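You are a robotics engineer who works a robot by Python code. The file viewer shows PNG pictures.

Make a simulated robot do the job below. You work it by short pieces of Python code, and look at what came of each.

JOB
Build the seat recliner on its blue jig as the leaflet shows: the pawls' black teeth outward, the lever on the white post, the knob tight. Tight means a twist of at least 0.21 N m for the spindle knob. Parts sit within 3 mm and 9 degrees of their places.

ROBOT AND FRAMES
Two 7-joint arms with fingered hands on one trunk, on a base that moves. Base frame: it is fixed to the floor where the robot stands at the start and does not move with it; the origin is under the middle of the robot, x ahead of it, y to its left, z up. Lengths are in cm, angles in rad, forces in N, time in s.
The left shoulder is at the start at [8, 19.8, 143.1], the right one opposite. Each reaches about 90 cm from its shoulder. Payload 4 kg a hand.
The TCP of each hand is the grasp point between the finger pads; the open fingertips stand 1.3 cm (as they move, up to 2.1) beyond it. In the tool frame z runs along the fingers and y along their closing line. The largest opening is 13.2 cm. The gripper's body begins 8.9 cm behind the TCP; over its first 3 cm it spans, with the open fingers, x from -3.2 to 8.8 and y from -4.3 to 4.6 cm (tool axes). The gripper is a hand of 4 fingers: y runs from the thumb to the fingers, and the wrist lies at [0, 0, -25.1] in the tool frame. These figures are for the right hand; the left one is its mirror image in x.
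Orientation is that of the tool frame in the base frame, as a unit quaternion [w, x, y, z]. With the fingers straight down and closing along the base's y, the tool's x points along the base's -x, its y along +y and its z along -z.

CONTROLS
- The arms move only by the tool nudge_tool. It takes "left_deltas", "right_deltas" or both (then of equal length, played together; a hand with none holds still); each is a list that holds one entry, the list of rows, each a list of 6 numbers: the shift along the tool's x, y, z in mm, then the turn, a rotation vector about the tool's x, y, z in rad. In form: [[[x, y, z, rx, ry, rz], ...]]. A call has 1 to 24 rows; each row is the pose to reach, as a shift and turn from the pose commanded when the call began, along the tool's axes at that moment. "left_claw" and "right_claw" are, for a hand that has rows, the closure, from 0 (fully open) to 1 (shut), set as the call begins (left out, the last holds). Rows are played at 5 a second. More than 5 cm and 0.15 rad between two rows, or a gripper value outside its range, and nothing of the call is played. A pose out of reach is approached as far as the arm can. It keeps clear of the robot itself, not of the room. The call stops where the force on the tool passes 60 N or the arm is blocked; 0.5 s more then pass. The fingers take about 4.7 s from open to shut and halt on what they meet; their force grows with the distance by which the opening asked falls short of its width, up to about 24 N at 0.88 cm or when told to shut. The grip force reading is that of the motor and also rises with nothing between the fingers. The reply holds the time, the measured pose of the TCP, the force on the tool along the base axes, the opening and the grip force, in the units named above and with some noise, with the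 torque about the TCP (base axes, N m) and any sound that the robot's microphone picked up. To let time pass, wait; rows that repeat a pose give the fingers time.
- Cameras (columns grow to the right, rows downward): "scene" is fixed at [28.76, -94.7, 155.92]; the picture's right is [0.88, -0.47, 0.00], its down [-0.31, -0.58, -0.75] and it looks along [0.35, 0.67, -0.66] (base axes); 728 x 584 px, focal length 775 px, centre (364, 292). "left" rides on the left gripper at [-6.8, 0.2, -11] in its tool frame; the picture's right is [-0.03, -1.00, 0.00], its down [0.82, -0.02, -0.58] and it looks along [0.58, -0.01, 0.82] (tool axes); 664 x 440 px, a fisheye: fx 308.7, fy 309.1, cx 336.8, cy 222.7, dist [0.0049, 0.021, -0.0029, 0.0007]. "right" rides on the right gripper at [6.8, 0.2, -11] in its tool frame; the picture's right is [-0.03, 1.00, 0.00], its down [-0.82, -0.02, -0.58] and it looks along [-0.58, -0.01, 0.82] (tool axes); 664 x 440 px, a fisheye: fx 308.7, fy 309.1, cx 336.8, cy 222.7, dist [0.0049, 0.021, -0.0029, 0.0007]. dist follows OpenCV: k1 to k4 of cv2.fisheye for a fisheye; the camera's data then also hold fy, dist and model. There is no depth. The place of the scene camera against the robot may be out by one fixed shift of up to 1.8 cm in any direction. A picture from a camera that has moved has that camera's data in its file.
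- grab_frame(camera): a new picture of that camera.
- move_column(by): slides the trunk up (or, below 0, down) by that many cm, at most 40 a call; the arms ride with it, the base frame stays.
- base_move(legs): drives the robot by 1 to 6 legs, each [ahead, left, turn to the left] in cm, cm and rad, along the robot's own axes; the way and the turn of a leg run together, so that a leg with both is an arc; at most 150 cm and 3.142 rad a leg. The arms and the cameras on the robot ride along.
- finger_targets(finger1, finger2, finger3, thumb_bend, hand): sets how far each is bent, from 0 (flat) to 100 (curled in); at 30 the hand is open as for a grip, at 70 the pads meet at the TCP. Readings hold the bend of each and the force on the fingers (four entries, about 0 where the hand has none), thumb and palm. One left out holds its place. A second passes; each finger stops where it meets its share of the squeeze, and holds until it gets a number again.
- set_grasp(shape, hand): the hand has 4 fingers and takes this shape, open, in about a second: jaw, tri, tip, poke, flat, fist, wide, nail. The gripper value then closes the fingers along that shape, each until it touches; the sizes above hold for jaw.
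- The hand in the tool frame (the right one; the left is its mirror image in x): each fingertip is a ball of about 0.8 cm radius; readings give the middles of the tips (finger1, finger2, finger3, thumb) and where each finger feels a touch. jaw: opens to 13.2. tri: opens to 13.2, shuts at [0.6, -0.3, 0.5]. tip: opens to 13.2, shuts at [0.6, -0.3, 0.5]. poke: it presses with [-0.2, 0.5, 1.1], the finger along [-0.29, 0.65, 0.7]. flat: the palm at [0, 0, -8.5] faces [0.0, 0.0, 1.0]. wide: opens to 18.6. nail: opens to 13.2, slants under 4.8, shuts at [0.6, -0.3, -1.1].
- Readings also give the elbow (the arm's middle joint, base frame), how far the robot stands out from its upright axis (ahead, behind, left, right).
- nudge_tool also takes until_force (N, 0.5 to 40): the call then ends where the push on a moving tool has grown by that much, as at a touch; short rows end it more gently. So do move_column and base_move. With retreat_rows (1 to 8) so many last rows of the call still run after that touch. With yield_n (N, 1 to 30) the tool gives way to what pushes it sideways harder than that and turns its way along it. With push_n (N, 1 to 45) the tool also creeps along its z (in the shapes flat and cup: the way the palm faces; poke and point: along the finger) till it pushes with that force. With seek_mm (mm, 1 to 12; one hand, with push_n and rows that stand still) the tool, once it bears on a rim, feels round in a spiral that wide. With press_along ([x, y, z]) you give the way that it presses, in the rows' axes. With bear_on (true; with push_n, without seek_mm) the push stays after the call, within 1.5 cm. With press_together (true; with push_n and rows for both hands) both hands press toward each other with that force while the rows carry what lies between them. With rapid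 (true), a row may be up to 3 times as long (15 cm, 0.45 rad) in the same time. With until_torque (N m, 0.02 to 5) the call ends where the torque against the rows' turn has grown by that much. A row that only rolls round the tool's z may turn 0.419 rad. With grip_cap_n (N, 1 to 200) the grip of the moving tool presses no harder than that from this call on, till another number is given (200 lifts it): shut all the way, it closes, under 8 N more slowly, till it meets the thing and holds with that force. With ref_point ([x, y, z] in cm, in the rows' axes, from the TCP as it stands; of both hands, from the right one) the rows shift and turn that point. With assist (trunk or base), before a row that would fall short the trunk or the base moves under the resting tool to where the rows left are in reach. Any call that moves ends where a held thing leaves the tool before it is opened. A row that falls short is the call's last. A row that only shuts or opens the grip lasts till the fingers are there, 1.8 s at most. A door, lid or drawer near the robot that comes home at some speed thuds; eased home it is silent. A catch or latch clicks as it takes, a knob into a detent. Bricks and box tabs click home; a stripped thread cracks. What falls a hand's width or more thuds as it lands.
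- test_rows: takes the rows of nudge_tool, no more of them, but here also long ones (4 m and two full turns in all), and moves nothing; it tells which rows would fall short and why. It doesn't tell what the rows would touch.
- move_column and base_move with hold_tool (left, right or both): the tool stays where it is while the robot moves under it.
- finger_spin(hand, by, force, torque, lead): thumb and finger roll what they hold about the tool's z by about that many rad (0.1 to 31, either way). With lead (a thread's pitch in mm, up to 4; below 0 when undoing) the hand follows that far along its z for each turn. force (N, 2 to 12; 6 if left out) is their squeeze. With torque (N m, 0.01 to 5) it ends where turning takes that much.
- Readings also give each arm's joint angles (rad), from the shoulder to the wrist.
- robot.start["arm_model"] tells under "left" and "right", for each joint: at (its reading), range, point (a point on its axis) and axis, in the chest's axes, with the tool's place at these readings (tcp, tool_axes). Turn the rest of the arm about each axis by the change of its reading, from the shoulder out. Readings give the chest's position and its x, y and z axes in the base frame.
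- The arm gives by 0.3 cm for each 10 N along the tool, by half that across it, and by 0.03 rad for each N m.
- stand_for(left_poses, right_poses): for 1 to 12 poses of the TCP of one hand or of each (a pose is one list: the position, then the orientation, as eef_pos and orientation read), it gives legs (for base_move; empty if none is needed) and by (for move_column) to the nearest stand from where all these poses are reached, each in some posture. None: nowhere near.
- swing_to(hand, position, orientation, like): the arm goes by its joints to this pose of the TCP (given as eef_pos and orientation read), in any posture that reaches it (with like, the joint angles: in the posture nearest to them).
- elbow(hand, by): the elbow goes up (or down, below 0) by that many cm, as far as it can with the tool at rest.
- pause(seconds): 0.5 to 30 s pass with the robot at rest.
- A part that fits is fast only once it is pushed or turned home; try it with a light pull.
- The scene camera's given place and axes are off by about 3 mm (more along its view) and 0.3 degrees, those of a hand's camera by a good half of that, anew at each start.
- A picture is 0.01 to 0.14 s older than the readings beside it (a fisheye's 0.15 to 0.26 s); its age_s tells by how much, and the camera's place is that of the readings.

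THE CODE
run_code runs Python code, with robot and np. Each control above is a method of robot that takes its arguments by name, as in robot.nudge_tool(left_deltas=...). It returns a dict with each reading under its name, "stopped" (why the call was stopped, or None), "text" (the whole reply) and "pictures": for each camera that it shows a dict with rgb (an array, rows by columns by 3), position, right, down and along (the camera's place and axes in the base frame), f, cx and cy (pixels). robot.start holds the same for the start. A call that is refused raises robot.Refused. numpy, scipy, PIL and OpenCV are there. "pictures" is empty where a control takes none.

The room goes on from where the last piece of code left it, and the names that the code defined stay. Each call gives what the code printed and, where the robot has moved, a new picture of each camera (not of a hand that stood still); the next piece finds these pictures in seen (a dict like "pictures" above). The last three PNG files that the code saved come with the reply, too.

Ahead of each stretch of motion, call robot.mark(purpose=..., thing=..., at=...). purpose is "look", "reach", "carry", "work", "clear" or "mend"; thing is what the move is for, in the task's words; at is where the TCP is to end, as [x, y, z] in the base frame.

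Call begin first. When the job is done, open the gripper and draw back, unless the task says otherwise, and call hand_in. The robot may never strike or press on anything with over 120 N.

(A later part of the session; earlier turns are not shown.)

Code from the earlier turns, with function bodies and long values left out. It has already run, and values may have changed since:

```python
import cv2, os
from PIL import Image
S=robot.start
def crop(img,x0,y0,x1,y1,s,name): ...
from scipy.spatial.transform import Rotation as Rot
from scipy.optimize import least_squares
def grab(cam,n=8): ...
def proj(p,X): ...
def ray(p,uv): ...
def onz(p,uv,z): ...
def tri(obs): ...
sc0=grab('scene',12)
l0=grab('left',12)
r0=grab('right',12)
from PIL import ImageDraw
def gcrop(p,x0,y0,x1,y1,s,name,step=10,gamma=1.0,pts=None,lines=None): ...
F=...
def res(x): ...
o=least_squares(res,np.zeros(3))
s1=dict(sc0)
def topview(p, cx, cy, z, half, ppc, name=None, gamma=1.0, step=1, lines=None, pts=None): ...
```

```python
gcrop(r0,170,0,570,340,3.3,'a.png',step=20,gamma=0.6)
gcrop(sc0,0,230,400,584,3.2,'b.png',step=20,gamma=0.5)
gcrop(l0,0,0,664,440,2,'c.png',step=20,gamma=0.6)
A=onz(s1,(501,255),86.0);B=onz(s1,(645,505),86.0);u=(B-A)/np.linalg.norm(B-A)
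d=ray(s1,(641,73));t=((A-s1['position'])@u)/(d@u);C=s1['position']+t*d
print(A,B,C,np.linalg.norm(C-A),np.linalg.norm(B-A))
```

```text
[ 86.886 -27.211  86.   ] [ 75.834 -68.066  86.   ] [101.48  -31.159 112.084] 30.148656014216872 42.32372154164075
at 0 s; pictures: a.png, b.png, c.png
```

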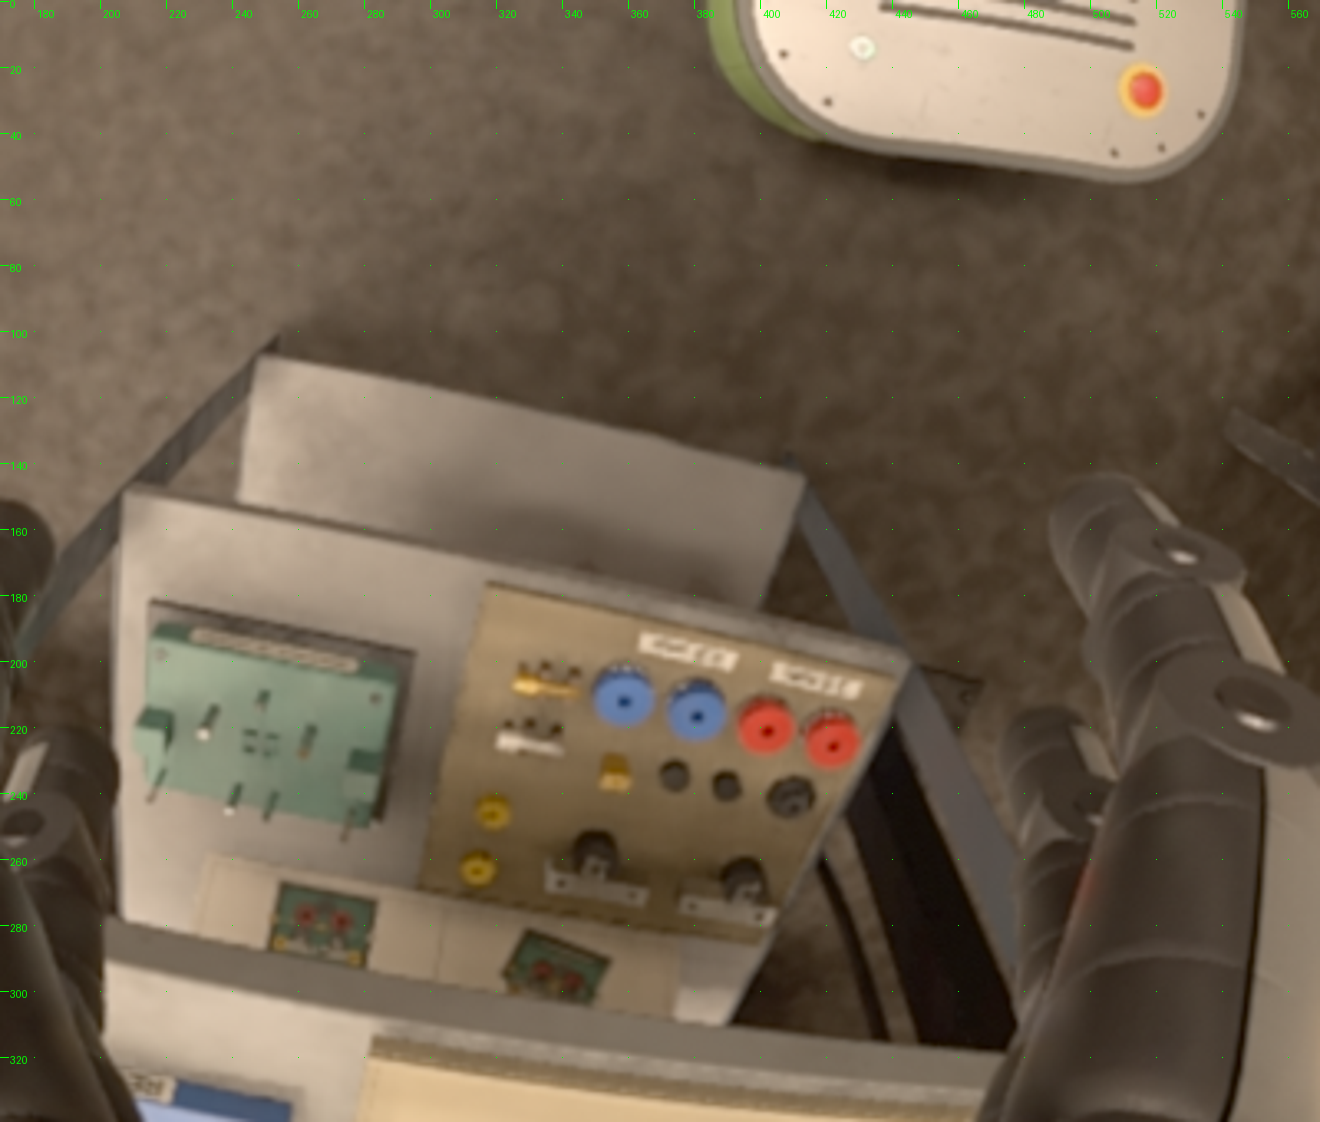

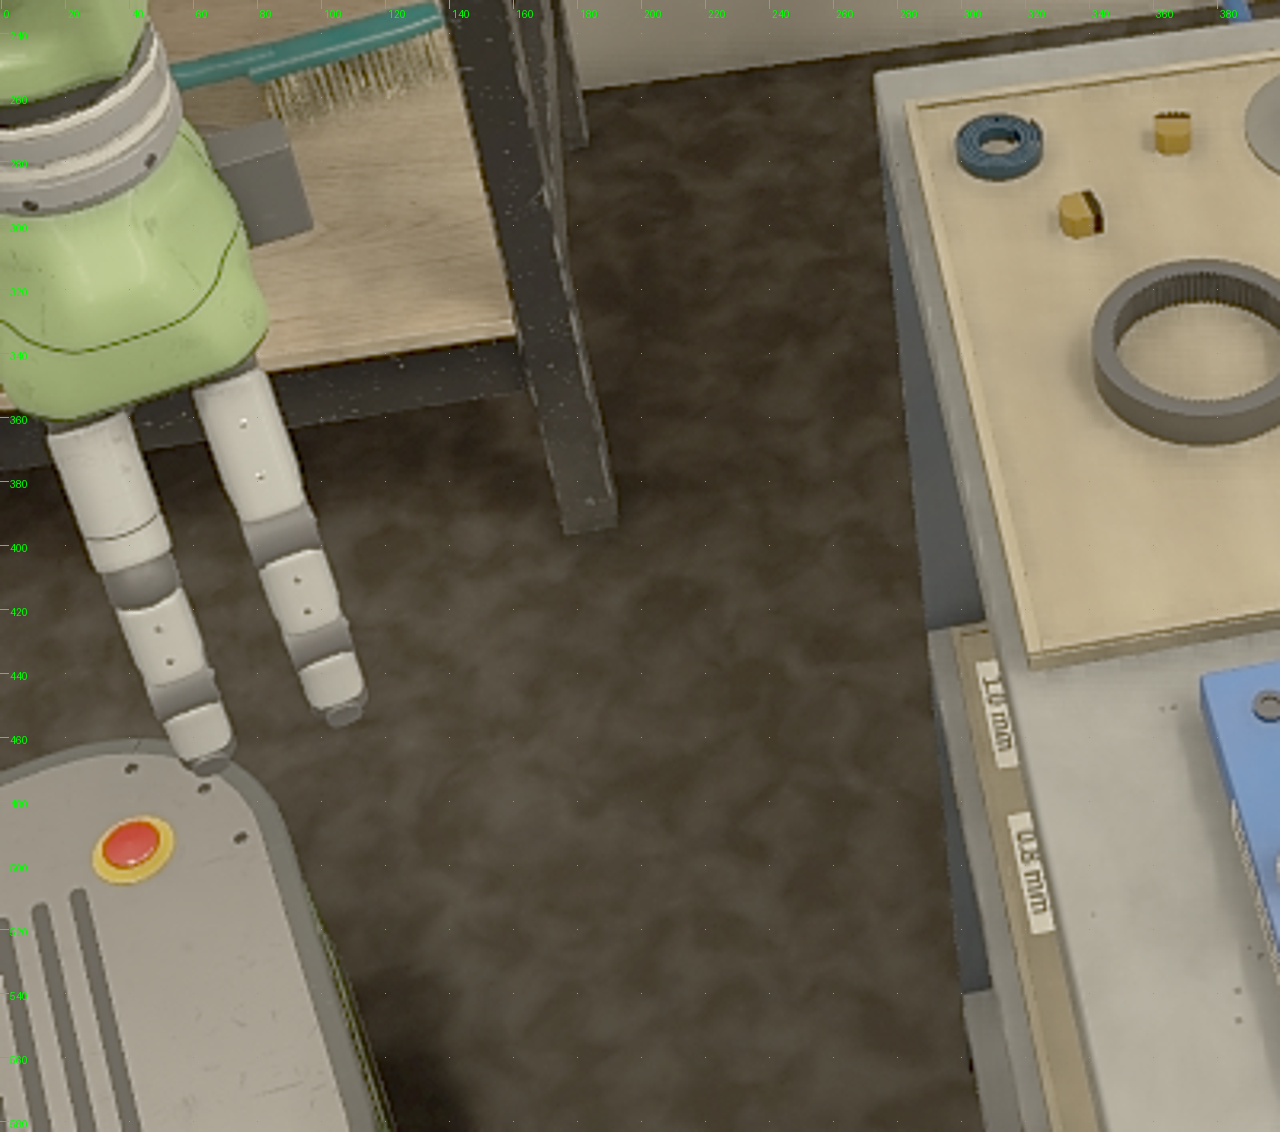

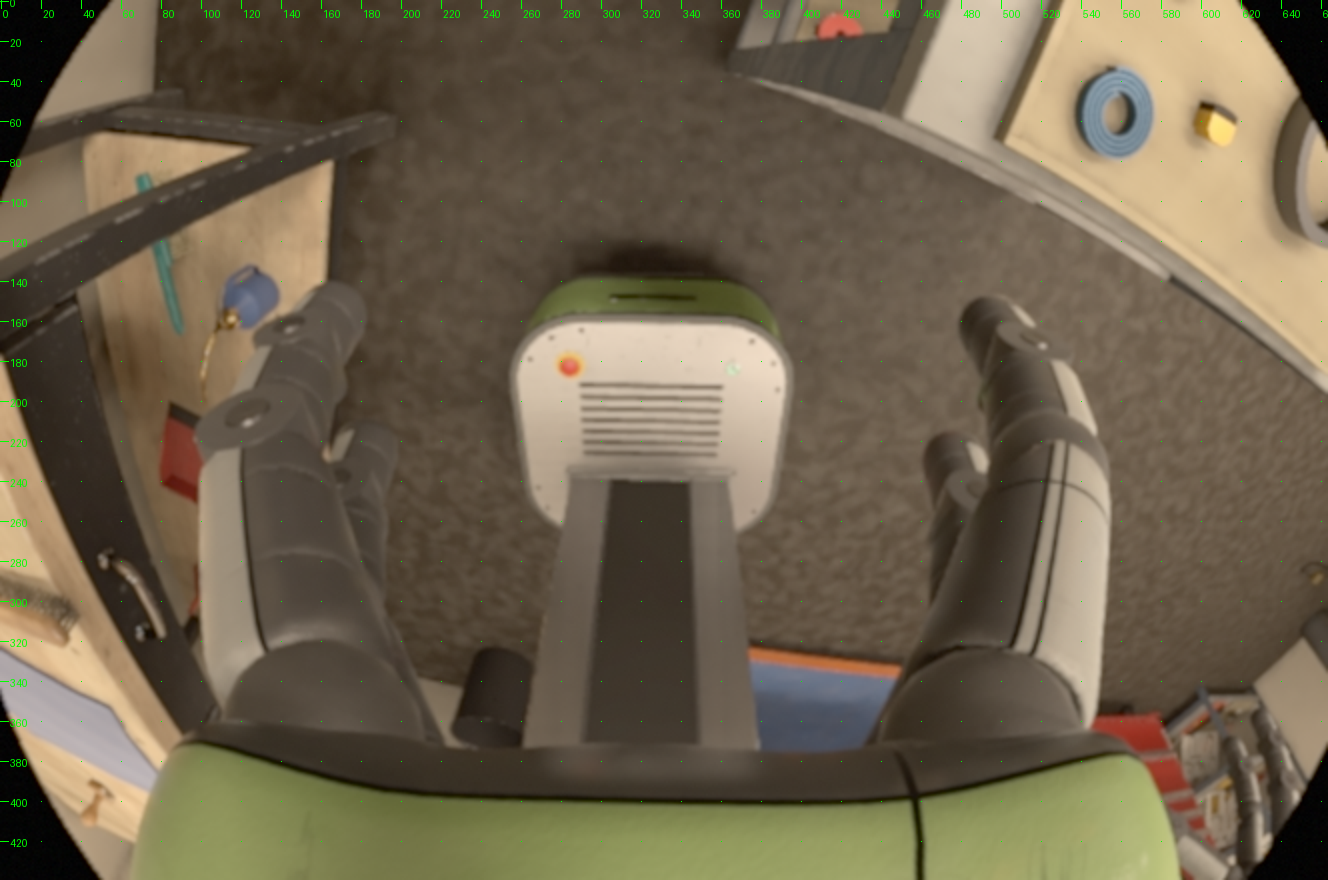

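```python
print('base front',onz(l0,(330,138),3),onz(l0,(330,138),10), tri([(l0,(284,182.5)),(r0,(515.5,26.5)),(s1,(40.5,493))]))
print('cart feet',onz(r0,(253,101),0),onz(r0,(408,136),0),onz(l0,(364,35),0))
print('pedestal',onz(r0,(467,207),0),onz(r0,(440,225),0))
print('bench leg',onz(l0,(196,66),0),onz(s1,(192,393),0))
for z in (80,90,100,110): print(z,onz(s1,(358,65),z),onz(s1,(422,190),z))
AM=S['arm_model']['right']
def fk(q,AM=AM):
    T=np.eye(4)
    for i in range(7):
        a=np.array(AM['axis'][i]);a/=np.linalg.norm(a);p=np.array(AM['point'][i])
        Rm=Rot.from_rotvec(a*(q[i]-AM['at'][i])).as_matrix()
        M=np.eye(4);M[:3,:3]=Rm;M[:3,3]=p-Rm@p;T=T@M
    return T[:3,:3]@np.array(AM['tcp'])+T[:3,3],T[:3,:3]@np.array(AM['tool_axes']).T
def Rdown(psi_deg):
    a=np.radians(psi_deg);return np.array([[np.cos(a),np.sin(a),0],[np.sin(a),-np.cos(a),0],[0,0,-1.]]).T
rng=np.array(AM['range'])
def ik(P,Rm,q0):
    def r(q):
        p,R_=fk(q);return np.r_[(p-P)/10,Rot.from_matrix(R_@Rm.T).as_rotvec(),0.01*(q-q0)]
    o=least_squares(r,np.clip(q0,rng[:,0]+.01,rng[:,1]-.01),bounds=(rng[:,0],rng[:,1]));return o.x,np.linalg.norm(o.fun[:6])
def chk(b,th,cz,P,psis):
    Rb=Rot.from_euler('z',th).as_matrix();q=np.array(AM['at'])
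    for psi in psis:
        q,e=ik(Rb.T@(np.array(P)-[b[0],b[1],cz]),Rb.T@Rdown(psi),q);print(P,psi,q.round(2),round(e,3))
for P in [(61.5,-59.5,91),(61.5,-59.5,100),(80.8,-32.2,87),(60.8,-19.5,87),(60.8,-19.5,99),(74.2,-47.3,87)]:
    chk((17,-12),0,143,P,[165,75,165,255,345])
fr=[robot.grab_frame(camera='right')['pictures']['right'] for i in range(4)]
for f in fr: print(f['position'],f['along'],f['rgb'][100,100])
```

```text
base front [21.953 -0.124  3.   ] [24.447 -0.232 10.   ] (array([14.107, 13.93 , 23.572]), [array([0.1, 0.4]), array([1.1, 0.7]), array([0.3, 1.8])])
cart feet [ 42.576 -68.041   0.   ] [ 57.903 -11.357   0.   ] [ 59.093 -10.736   0.   ]
pedestal [90.041 18.974  0.   ] [99.554  7.593  0.   ]
bench leg [50.28  48.952  0.   ] [52.678 47.37   0.   ]
80 [103.477  49.096  80.   ] [90.423 -0.042 80.   ]
90 [93.515 29.802 90.   ] [ 82.21  -12.755  90.   ]
100 [ 83.554  10.507 100.   ] [ 73.997 -25.469 100.   ]
110 [ 73.592  -8.787 110.   ] [ 65.783 -38.182 110.   ]
(61.5, -59.5, 91) 165 [0.65 0.18 0.41 1.14 2.39 2.16 0.43] 0.0
(61.5, -59.5, 91) 75 [0.65 0.24 0.29 1.23 2.37 2.19 1.98] 0.0
(61.5, -59.5, 91) 165 [0.65 0.17 0.44 1.12 2.39 2.15 0.44] 0.0
(61.5, -59.5, 91) 255 [ 0.65  0.1   0.6   0.99  2.43  2.09 -1.1 ] 0.0
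(61.5, -59.5, 91) 345 [ 0.65  0.04  0.77  0.83  2.47  2.02 -2.63] 0.0
(61.5, -59.5, 100) 165 [0.65 0.16 0.58 1.23 2.08 2.6  0.12] 0.0
(61.5, -59.5, 100) 75 [0.65 0.28 0.31 1.43 1.96 2.73 1.58] 0.0
(61.5, -59.5, 100) 165 [0.65 0.15 0.59 1.22 2.08 2.59 0.13] 0.0
(61.5, -59.5, 100) 255 [ 0.65  0.04  0.86  1.    2.2   2.45 -1.33] 0.0
(61.5, -59.5, 100) 345 [ 0.65 -0.04  1.09  0.78  2.3   2.3  -2.8 ] 0.0
(80.8, -32.2, 87) 165 [ 0.01  0.85 -0.04  0.52  2.67  1.58  1.35] 0.002
(80.8, -32.2, 87) 75 [ 0.01  0.88 -0.1   0.55  2.67  1.59  2.92] 0.0
(80.8, -32.2, 87) 165 [ 0.01  0.84 -0.    0.48  2.68  1.57  1.36] 0.0
(80.8, -32.2, 87) 255 [ 0.01  0.82  0.13  0.32  2.7   1.5  -0.19] 0.0
(80.8, -32.2, 87) 345 [ 0.01  0.9   0.18  0.07  2.76  1.36 -1.7 ] 0.0
(60.8, -19.5, 87) 165 [-0.33 -0.09  0.41  1.38  2.42  2.11  1.43] 0.0
(60.8, -19.5, 87) 75 [-0.33 -0.03  0.29  1.46  2.4   2.14  2.99] 0.0
(60.8, -19.5, 87) 165 [-0.33 -0.1   0.43  1.37  2.42  2.11  1.44] 0.0
(60.8, -19.5, 87) 255 [-0.33 -0.17  0.58  1.26  2.45  2.06 -0.11] 0.0
(60.8, -19.5, 87) 345 [-0.33 -0.23  0.74  1.14  2.48  2.01 -1.65] 0.0
(60.8, -19.5, 99) 165 [-0.33 -0.08  0.55  1.59  1.85  2.86  0.86] 0.0
(60.8, -19.5, 99) 75 [-0.33 -0.08  0.55  1.59  1.85  2.86  2.43] 0.0
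(60.8, -19.5, 99) 165 [-0.33 -0.24  0.84  1.38  2.05  2.64  1.06] 0.0
(60.8, -19.5, 99) 255 [-0.33 -0.37  1.11  1.16  2.19  2.45 -0.36] 0.0
(60.8, -19.5, 99) 345 [-0.33 -0.47  1.35  0.94  2.31  2.29 -1.82] 0.0
(74.2, -47.3, 87) 165 [0.31 0.51 0.18 0.82 2.57 1.82 0.95] 0.0
(74.2, -47.3, 87) 75 [0.31 0.54 0.1  0.87 2.56 1.84 2.52] 0.0
(74.2, -47.3, 87) 165 [0.31 0.5  0.2  0.8  2.57 1.82 0.96] 0.0
(74.2, -47.3, 87) 255 [ 0.31  0.46  0.32  0.7   2.59  1.78 -0.6 ] 0.0
(74.2, -47.3, 87) 345 [ 0.31  0.42  0.45  0.57  2.61  1.73 -2.15] 0.0
[ 19.85 -37.3  109.6 ] [ 0.576 -0.014 -0.818] [70 52 38]
[ 19.85 -37.3  109.6 ] [ 0.576 -0.014 -0.818] [74 57 41]
[ 19.85 -37.3  109.6 ] [ 0.576 -0.014 -0.818] [73 55 40]
[ 19.85 -37.3  109.6 ] [ 0.576 -0.014 -0.818] [68 51 37]
at 0 s; pictures: none, as the robot has not moved
```

```python
th=0.35;V=np.array([[np.sin(th),-(1-np.cos(th))],[1-np.cos(th),np.sin(th)]])/th
al=np.linalg.solve(V,[13.3,-16.8]);print(al)
robot.mark(purpose='reach',thing='cam',at=[51,-43,98.6])
r=robot.base_move(legs=[[float(al[0]),float(al[1]),th]])
print(r['text'])
```

```text
[ 10.224 -18.956]
time_s: 3.0
left_eef_pos: [64.05, -0.58, 98.6]
left_orientation: [-0.002, -0.172, 0.985, 0.002]
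left_force: [0.1, 0.4, -0.5]
left_moment: [-0.01, -0.02, 0.0]
left_width: 13.18
left_gripper_force: 0.0
left_shape: jaw
left_bend: [30.0, 30.0, 30.0, 30.0]
left_finger forces: [0.1, 0.0, 0.1, 0.0, 0.0, 0.1]
left_fingertips: [[-1.82, 7.44, 0.56], [1.79, 7.42, 0.56], [1.84, -7.42, 0.56], [-1.81, -7.39, 0.39]]
left_joint angles: [-0.45, 0.49, 0.082, 1.372, 2.129, 2.536, -2.133]
left_elbow: [34.25, 2.73, 115.82]
right_eef_pos: [51.2, -42.88, 98.56]
right_orientation: [-0.001, -0.172, 0.985, 0.002]
right_force: [0.0, 0.0, -1.2]
right_moment: [-0.01, 0.03, -0.02]
right_width: 13.18
right_gripper_force: 0.1
right_shape: jaw
right_bend: [30.0, 30.0, 30.0, 30.0]
right_finger forces: [0.0, 0.0, 0.0, 0.1, 0.1, 0.0]
right_fingertips: [[1.74, 7.39, 0.58], [-1.89, 7.44, 0.56], [-1.82, -7.37, 0.47], [1.81, -7.35, 0.55]]
right_joint angles: [0.763, -0.6, 0.759, 1.883, 1.908, 2.796, -0.426]
right_elbow: [24.38, -31.04, 113.31]
trunk travel left (down, up): [-84.0, 0.0]
robot x, y, heading: [13.54, -16.51, 0.347]
stands out: [62.6, 27.5, 28.5, 45.9]
chest position: [13.8, -16.65, 142.99]
chest axes: [[0.9409, 0.3386, -0.003], [-0.3386, 0.9409, 0.0023], [0.0036, -0.0012, 1.0]]
at 3 s; pictures: scene, right, left
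```

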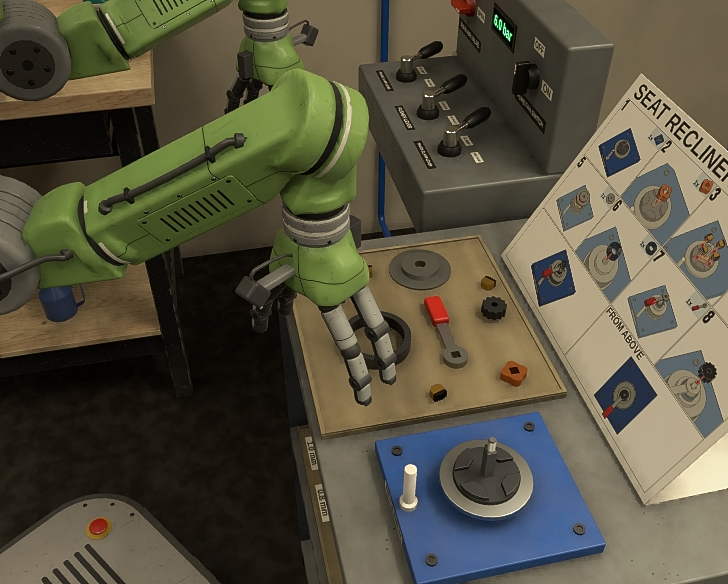

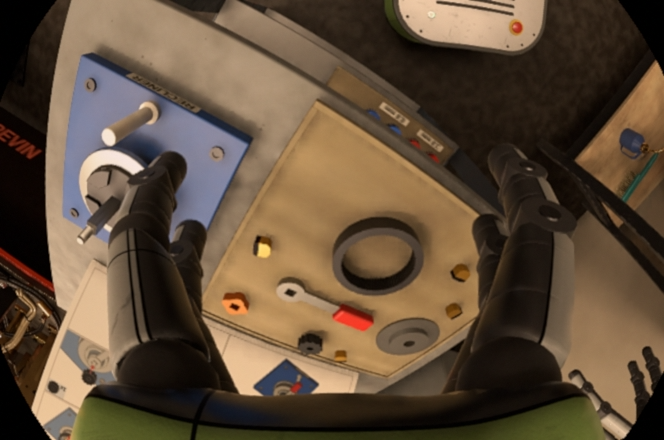

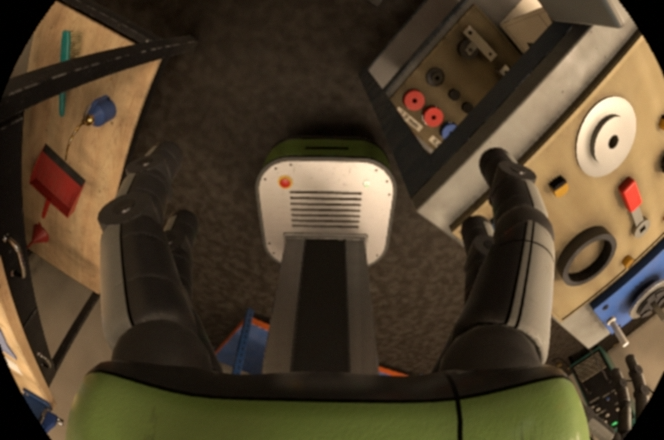

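```python
last=r
sc1=grab('scene',16); l1=grab('left',16); r1=grab('right',16)
gcrop(r1,50,40,270,260,6,'a.png',gamma=0.7)
gcrop(r1,200,190,490,390,5,'b.png',gamma=0.7)
gcrop(l1,500,70,664,360,5,'c.png',gamma=0.7)
print({k:v for k,v in r1.items() if k!='rgb'})
print({k:v for k,v in seen['right'].items() if k!='rgb'})
print(r['right_eef_pos'],r['right_orientation'])
```

```text
{'position': array([ 44.76, -45.23, 109.35]), 'right': array([-0.315,  0.949,  0.002]), 'down': array([0.777, 0.257, 0.574]), 'along': array([ 0.545,  0.182, -0.819]), 'f': 308.7, 'cx': 336.8, 'cy': 222.7, 'fy': 309.1, 'dist': array([ 0.005,  0.021, -0.003,  0.001]), 'model': 'fisheye', 'age_s': 0.193}
{'position': array([ 44.76, -45.23, 109.35]), 'right': array([-0.315,  0.949,  0.002]), 'down': array([0.777, 0.257, 0.574]), 'along': array([ 0.544,  0.182, -0.819]), 'f': 308.7, 'cx': 336.8, 'cy': 222.7, 'fy': 309.1, 'dist': array([ 0.005,  0.021, -0.003,  0.001]), 'model': 'fisheye', 'age_s': 0.193}
[51.2, -42.88, 98.56] [-0.001, -0.172, 0.985, 0.002]
at 3 s; pictures: a.png, b.png, c.png
```

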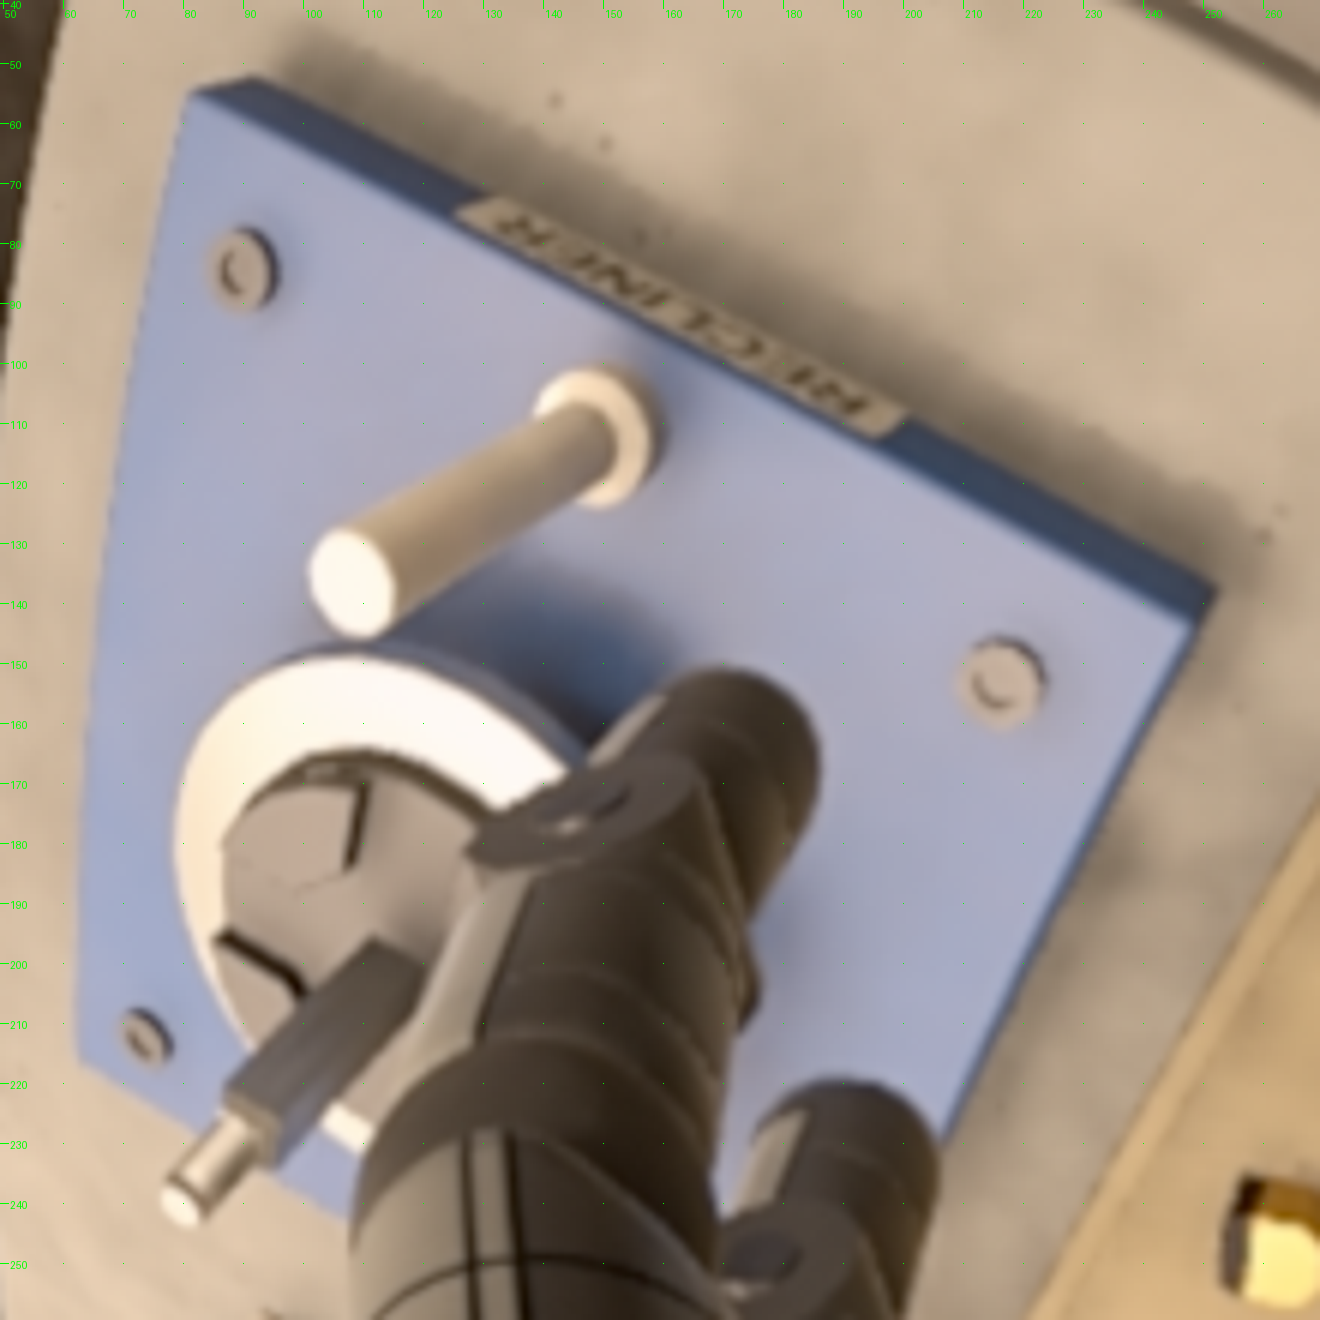

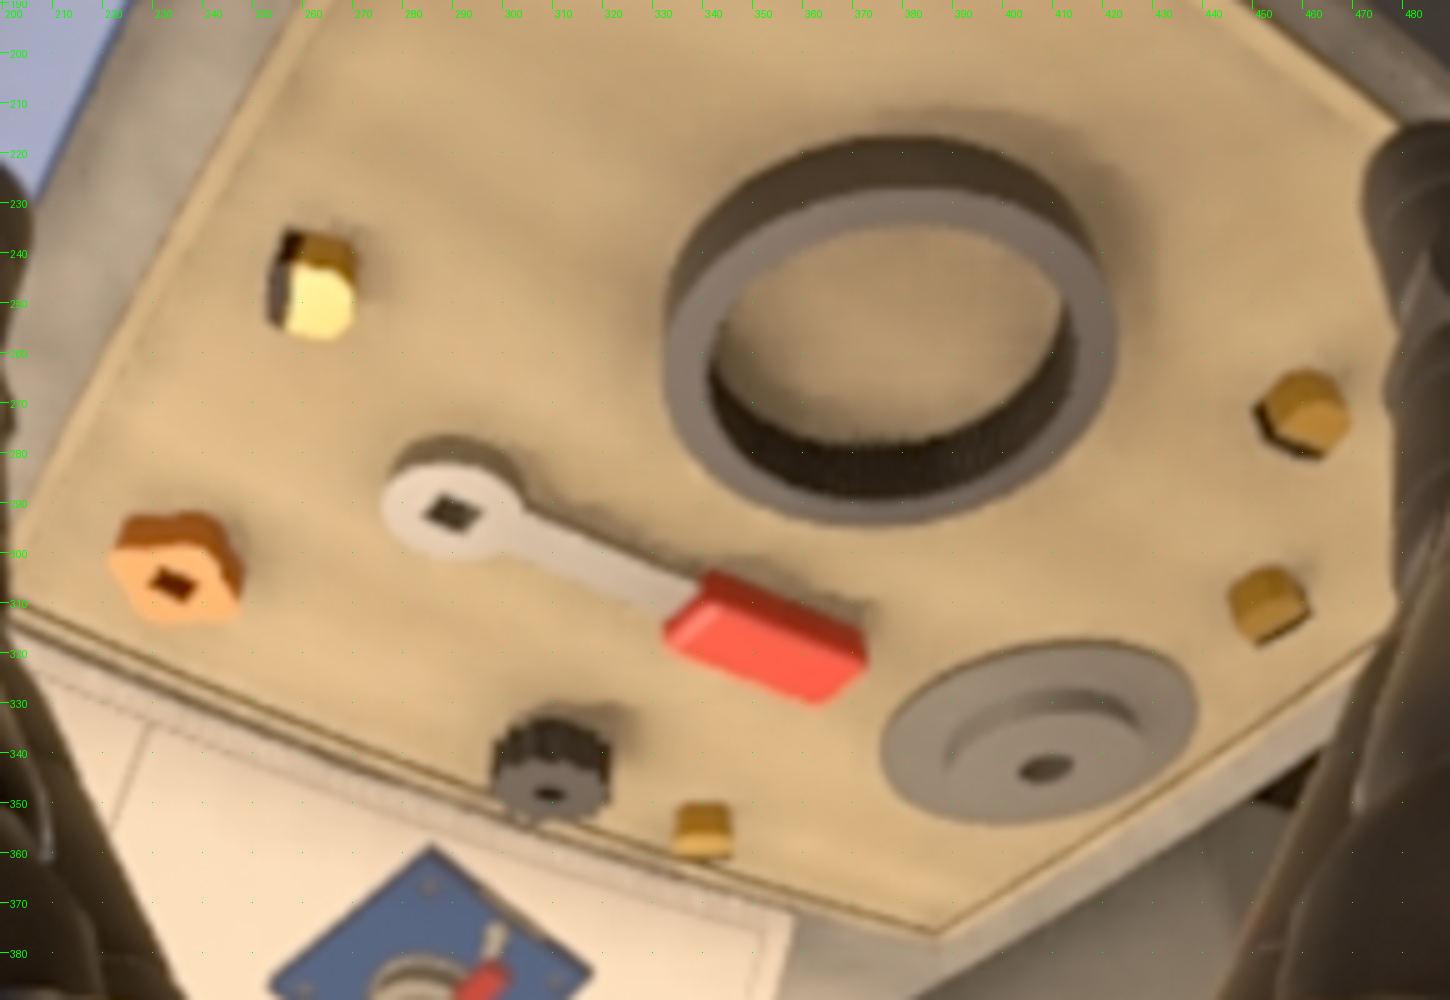

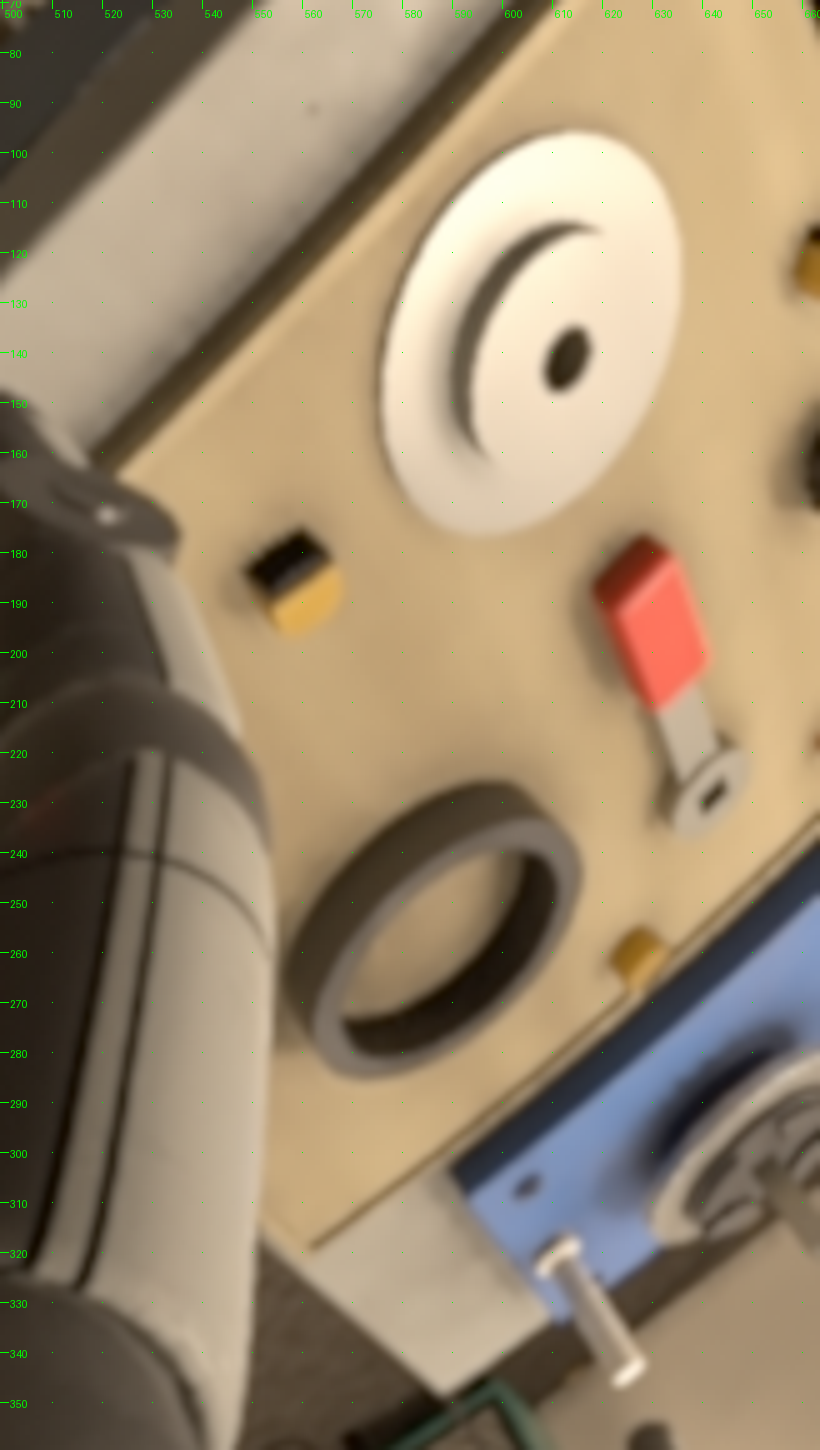

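```python
gcrop(sc0,365,405,615,584,6,'a.png',gamma=0.7)
gcrop(sc0,420,340,535,405,13,'b.png',gamma=0.7,step=5)
gcrop(sc0,385,240,515,330,11,'c.png',gamma=0.6,step=5)
```

```text
at 3 s; pictures: a.png, b.png, c.png
```

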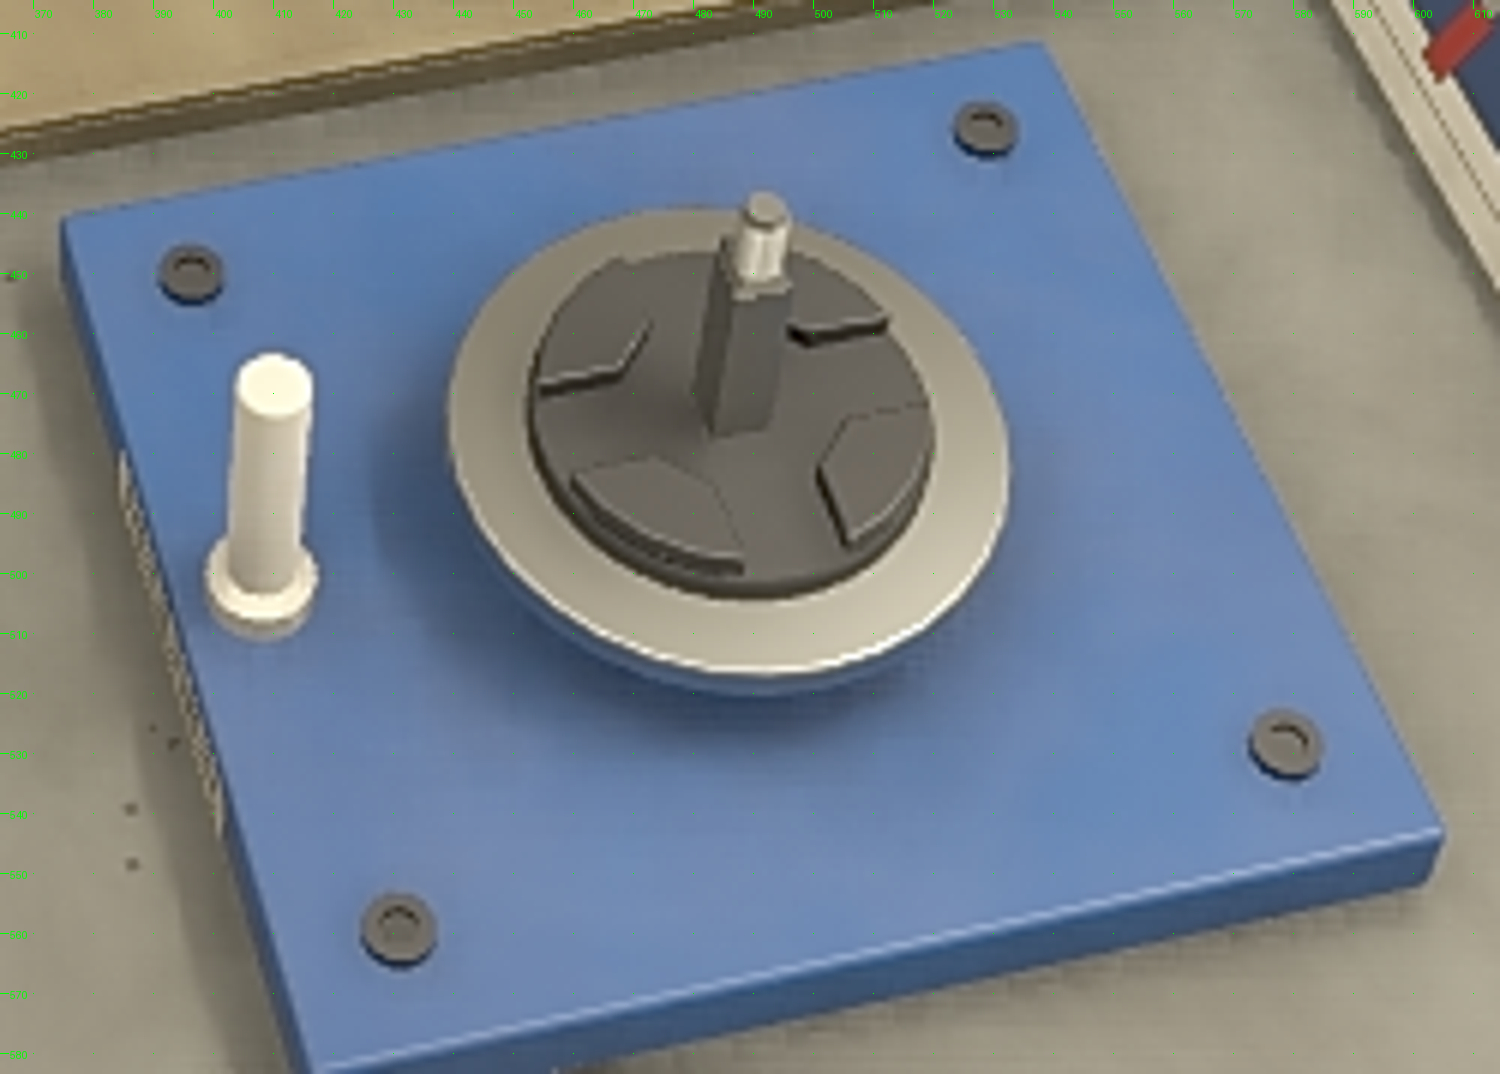

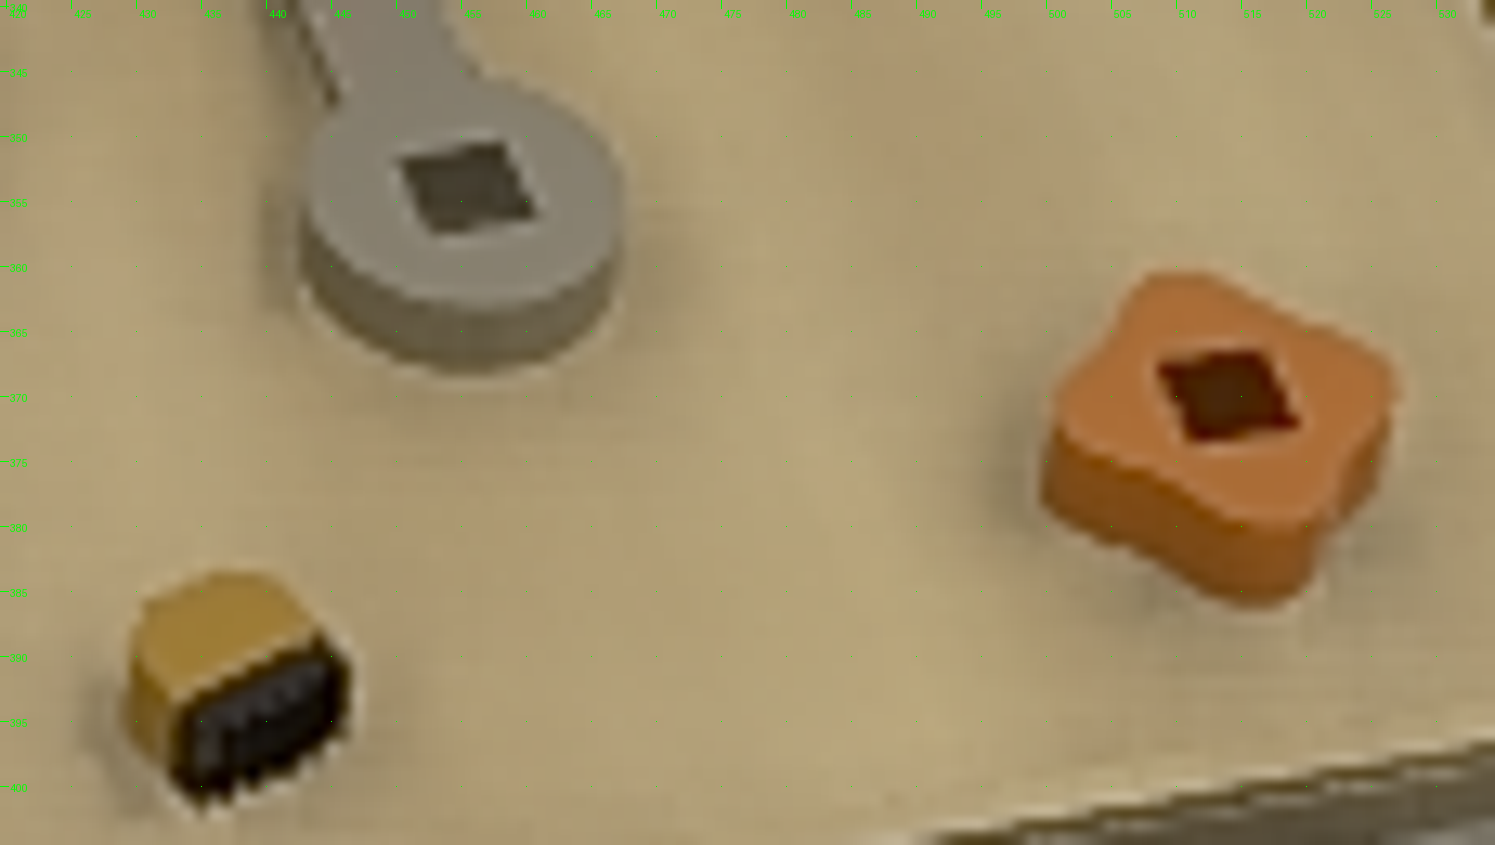

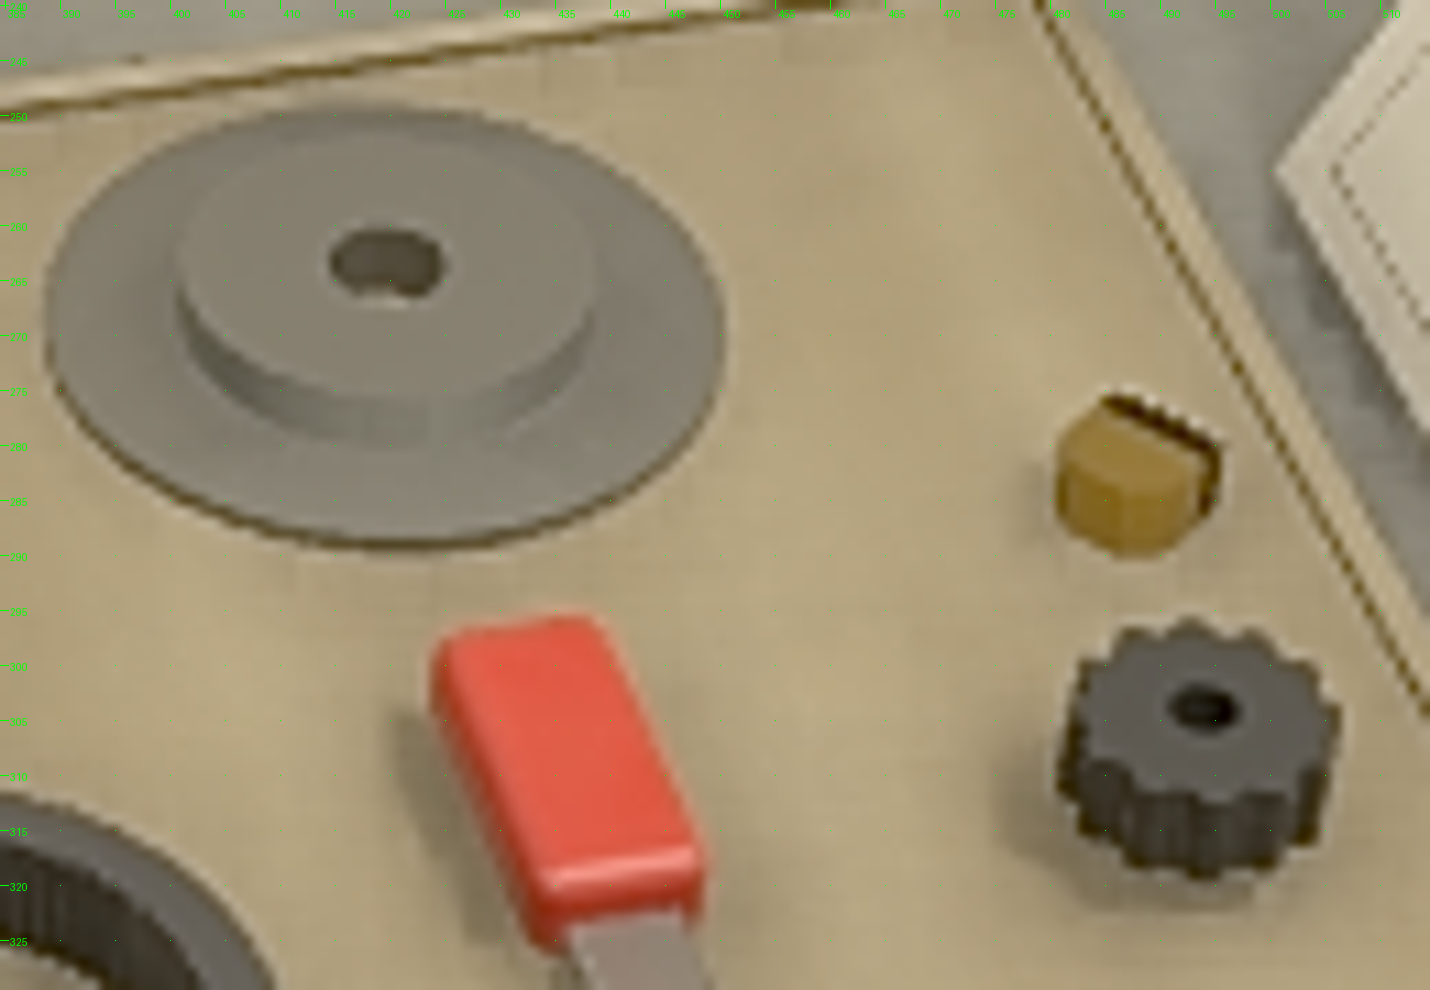

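```python
VIEWS={'s':sc0,'l0':l0,'r0':r0,'l1':l1,'r1':r1}
OBS={'spring':{'s':(311.7,272.2),'l0':(559,56)},
'corner':{'s':(282.7,261),'l0':(501.8,71)},
'lever':{'s':(455.4,353.9),'r0':(316.5,390),'r1':(290,292.2),'l1':(642.2,228.6)},
'cam':{'s':(513.9,369.9),'r1':(234.1,306.3)},
'knob':{'s':(493.9,303.7),'r1':(309.4,348.2)},
'cover':{'s':(419.6,263.4),'r1':(408.7,343.2),'l1':(613,141.3)},
'b1':{'s':(396.3,449.5),'r0':(241.7,348.3),'r1':(216.3,153.7),'l1':(605.2,307.2)},
'b2':{'s':(528.8,425.5),'r0':(241.5,389.3)},
'b3':{'s':(579,527.9),'r1':(73.3,212.5)},
'b4':{'s':(431.1,558.7),'r1':(89.5,84.6)},
'post':{'s':(410.3,468.5),'r1':(108,136.6),'l1':(625.2,343.8)},
'spin':{'s':(492.1,439.2),'r1':(79.4,240.4)},
'c1':{'s':(374.7,440.4),'r0':(256.5,342.3),'r1':(248,143.5),'l1':(593,309)},
'c3':{'s':(605.3,542.2),'r1':(62,216)},
'c4':{'s':(416.7,583),'r1':(80.8,54.8)},
'dot1':{'s':(386.1,539),'r1':(150.2,63.3)},
'dot2':{'s':(386.5,548.2),'r1':(142,56.3)},
}
def corr(p,x):
    # x: shift and turn in the camera's own axes
    q=dict(p);M=np.array([p['right'],p['down'],p['along']]).T
    U,_,Vt=np.linalg.svd(M);M=U@Vt
    q['position']=p['position']+M@x[:3];M=M@Rot.from_rotvec(x[3:6]).as_matrix()
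    q['right'],q['down'],q['along']=M.T;return q
def bundle(verbose=True):
    names=list(OBS);vn=[v for v in VIEWS if v!='s']
    X0=np.array([tri([(s1 if v=='s' else VIEWS[v],uv) for v,uv in OBS[k].items()])[0] for k in names])
    def cams(x):
        C={'s':corr(sc0,x[:6])}
        for i,v in enumerate(vn):
            C[v]=corr(VIEWS[v],(x[6:12] if v[0]=='r' else x[12:18])+x[18+6*i:24+6*i])
        return C
    n=18+6*len(vn)
    sig=np.r_[[1]*3,[.005]*3,[.18]*3,[.003]*3,[.18]*3,[.003]*3,np.concatenate([[.15 if v[1:]=='0' else .04]*3+[.002]*3 for v in vn])]
    def res(x):
        C=cams(x);X=x[n:].reshape(-1,3);out=[x[:n]/sig]
        for k,P in zip(names,X):
            for v,uv in OBS[k].items(): out.append((proj(C[v],P)-uv)/0.4)
        D=dict(zip(names,X));zb=np.array([D[b][2] for b in ('b1','b2','b3','b4')]);out.append((zb-zb.mean())/0.02)
        return np.concatenate(out)
    o=least_squares(res,np.r_[np.zeros(n),X0.ravel()],x_scale=np.r_[sig,np.full(X0.size,.1)])
    C=cams(o.x);D=dict(zip(names,o.x[n:].reshape(-1,3)))
    if verbose:
        print(o.x[:n].reshape(-1,6)*[1,1,1,100,100,100],C['s']['position']-sc0['position'])
        for k in names: print(k,D[k],{v:np.round(proj(C[v],D[k])-uv,1).tolist() for v,uv in OBS[k].items()})
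    return C,D,o.x[:18].reshape(3,6)
C,D,CAL=bundle()
topview(C['s'],D['spin'][0],D['spin'][1],90.0,5,100,'a.png',gamma=0.6)
topview(C['s'],*D['cam'],3,130,'b.png',gamma=0.8)
topview(C['r1'],*D['cam'],3,130,'c.png',gamma=0.8)
```

```text
[[ 0.342  0.956 -0.012 -0.184  0.115  0.317]
 [ 0.044 -0.021  0.108 -0.061 -0.065 -0.012]
 [ 0.08   0.06  -0.11  -0.184  0.203  0.063]
 [ 0.011 -0.009  0.031 -0.003 -0.017  0.013]
 [-0.124 -0.125  0.033  0.054 -0.094  0.056]
 [ 0.003  0.004 -0.008 -0.079  0.107  0.015]
 [ 0.011  0.008  0.003 -0.082  0.065 -0.062]] [ 0.006 -0.723 -0.713]
spring [ 60.735 -19.659  87.235] {'s': [0.2, -0.1], 'l0': [-0.1, 0.1]}
corner [ 58.386 -14.827  86.641] {'s': [-0.2, 0.0], 'l0': [0.1, -0.1]}
lever [ 69.497 -42.148  87.358] {'s': [-0.1, -0.1], 'r0': [-0.2, -0.0], 'r1': [-0.0, -0.0], 'l1': [-0.0, -0.1]}
cam [ 74.088 -47.803  87.533] {'s': [0.0, -0.1], 'r1': [-0.0, -0.1]}
knob [ 78.242 -37.655  88.285] {'s': [-0.0, 0.0], 'r1': [0.0, 0.0]}
cover [ 74.535 -25.342  87.575] {'s': [0.0, 0.0], 'r1': [0.1, -0.0], 'l1': [0.0, 0.0]}
b1 [ 55.929 -51.411  87.58 ] {'s': [0.1, -0.0], 'r0': [0.2, -0.0], 'r1': [-0.0, -0.2], 'l1': [0.1, -0.1]}
b2 [ 70.488 -55.46   87.575] {'s': [-0.0, 0.1], 'r0': [0.1, 0.2]}
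b3 [ 67.045 -68.098  87.575] {'s': [-0.1, 0.1], 'r1': [-0.1, 0.2]}
b4 [ 52.474 -64.085  87.576] {'s': [-0.1, 0.1], 'r1': [-0.0, 0.1]}
post [ 53.736 -57.646  93.17 ] {'s': [-0.1, 0.1], 'r1': [-0.0, 0.0], 'l1': [0.1, -0.0]}
spin [ 61.529 -59.788  95.463] {'s': [0.2, -0.3], 'r1': [-0.0, -0.2]}
c1 [ 54.564 -49.061  87.278] {'s': [0.1, 0.2], 'r0': [-0.2, -0.3], 'r1': [0.2, 0.3], 'l1': [-0.1, 0.3]}
c3 [ 68.408 -70.438  87.361] {'s': [-0.0, 0.0], 'r1': [0.0, 0.1]}
c4 [ 50.099 -65.435  87.307] {'s': [-0.0, 0.0], 'r1': [-0.0, 0.0]}
dot1 [ 50.364 -59.208  85.566] {'s': [0.1, -0.1], 'r1': [0.0, -0.1]}
dot2 [ 49.899 -60.108  85.557] {'s': [0.1, -0.0], 'r1': [0.0, -0.1]}
at 3 s; pictures: a.png, b.png, c.png
```

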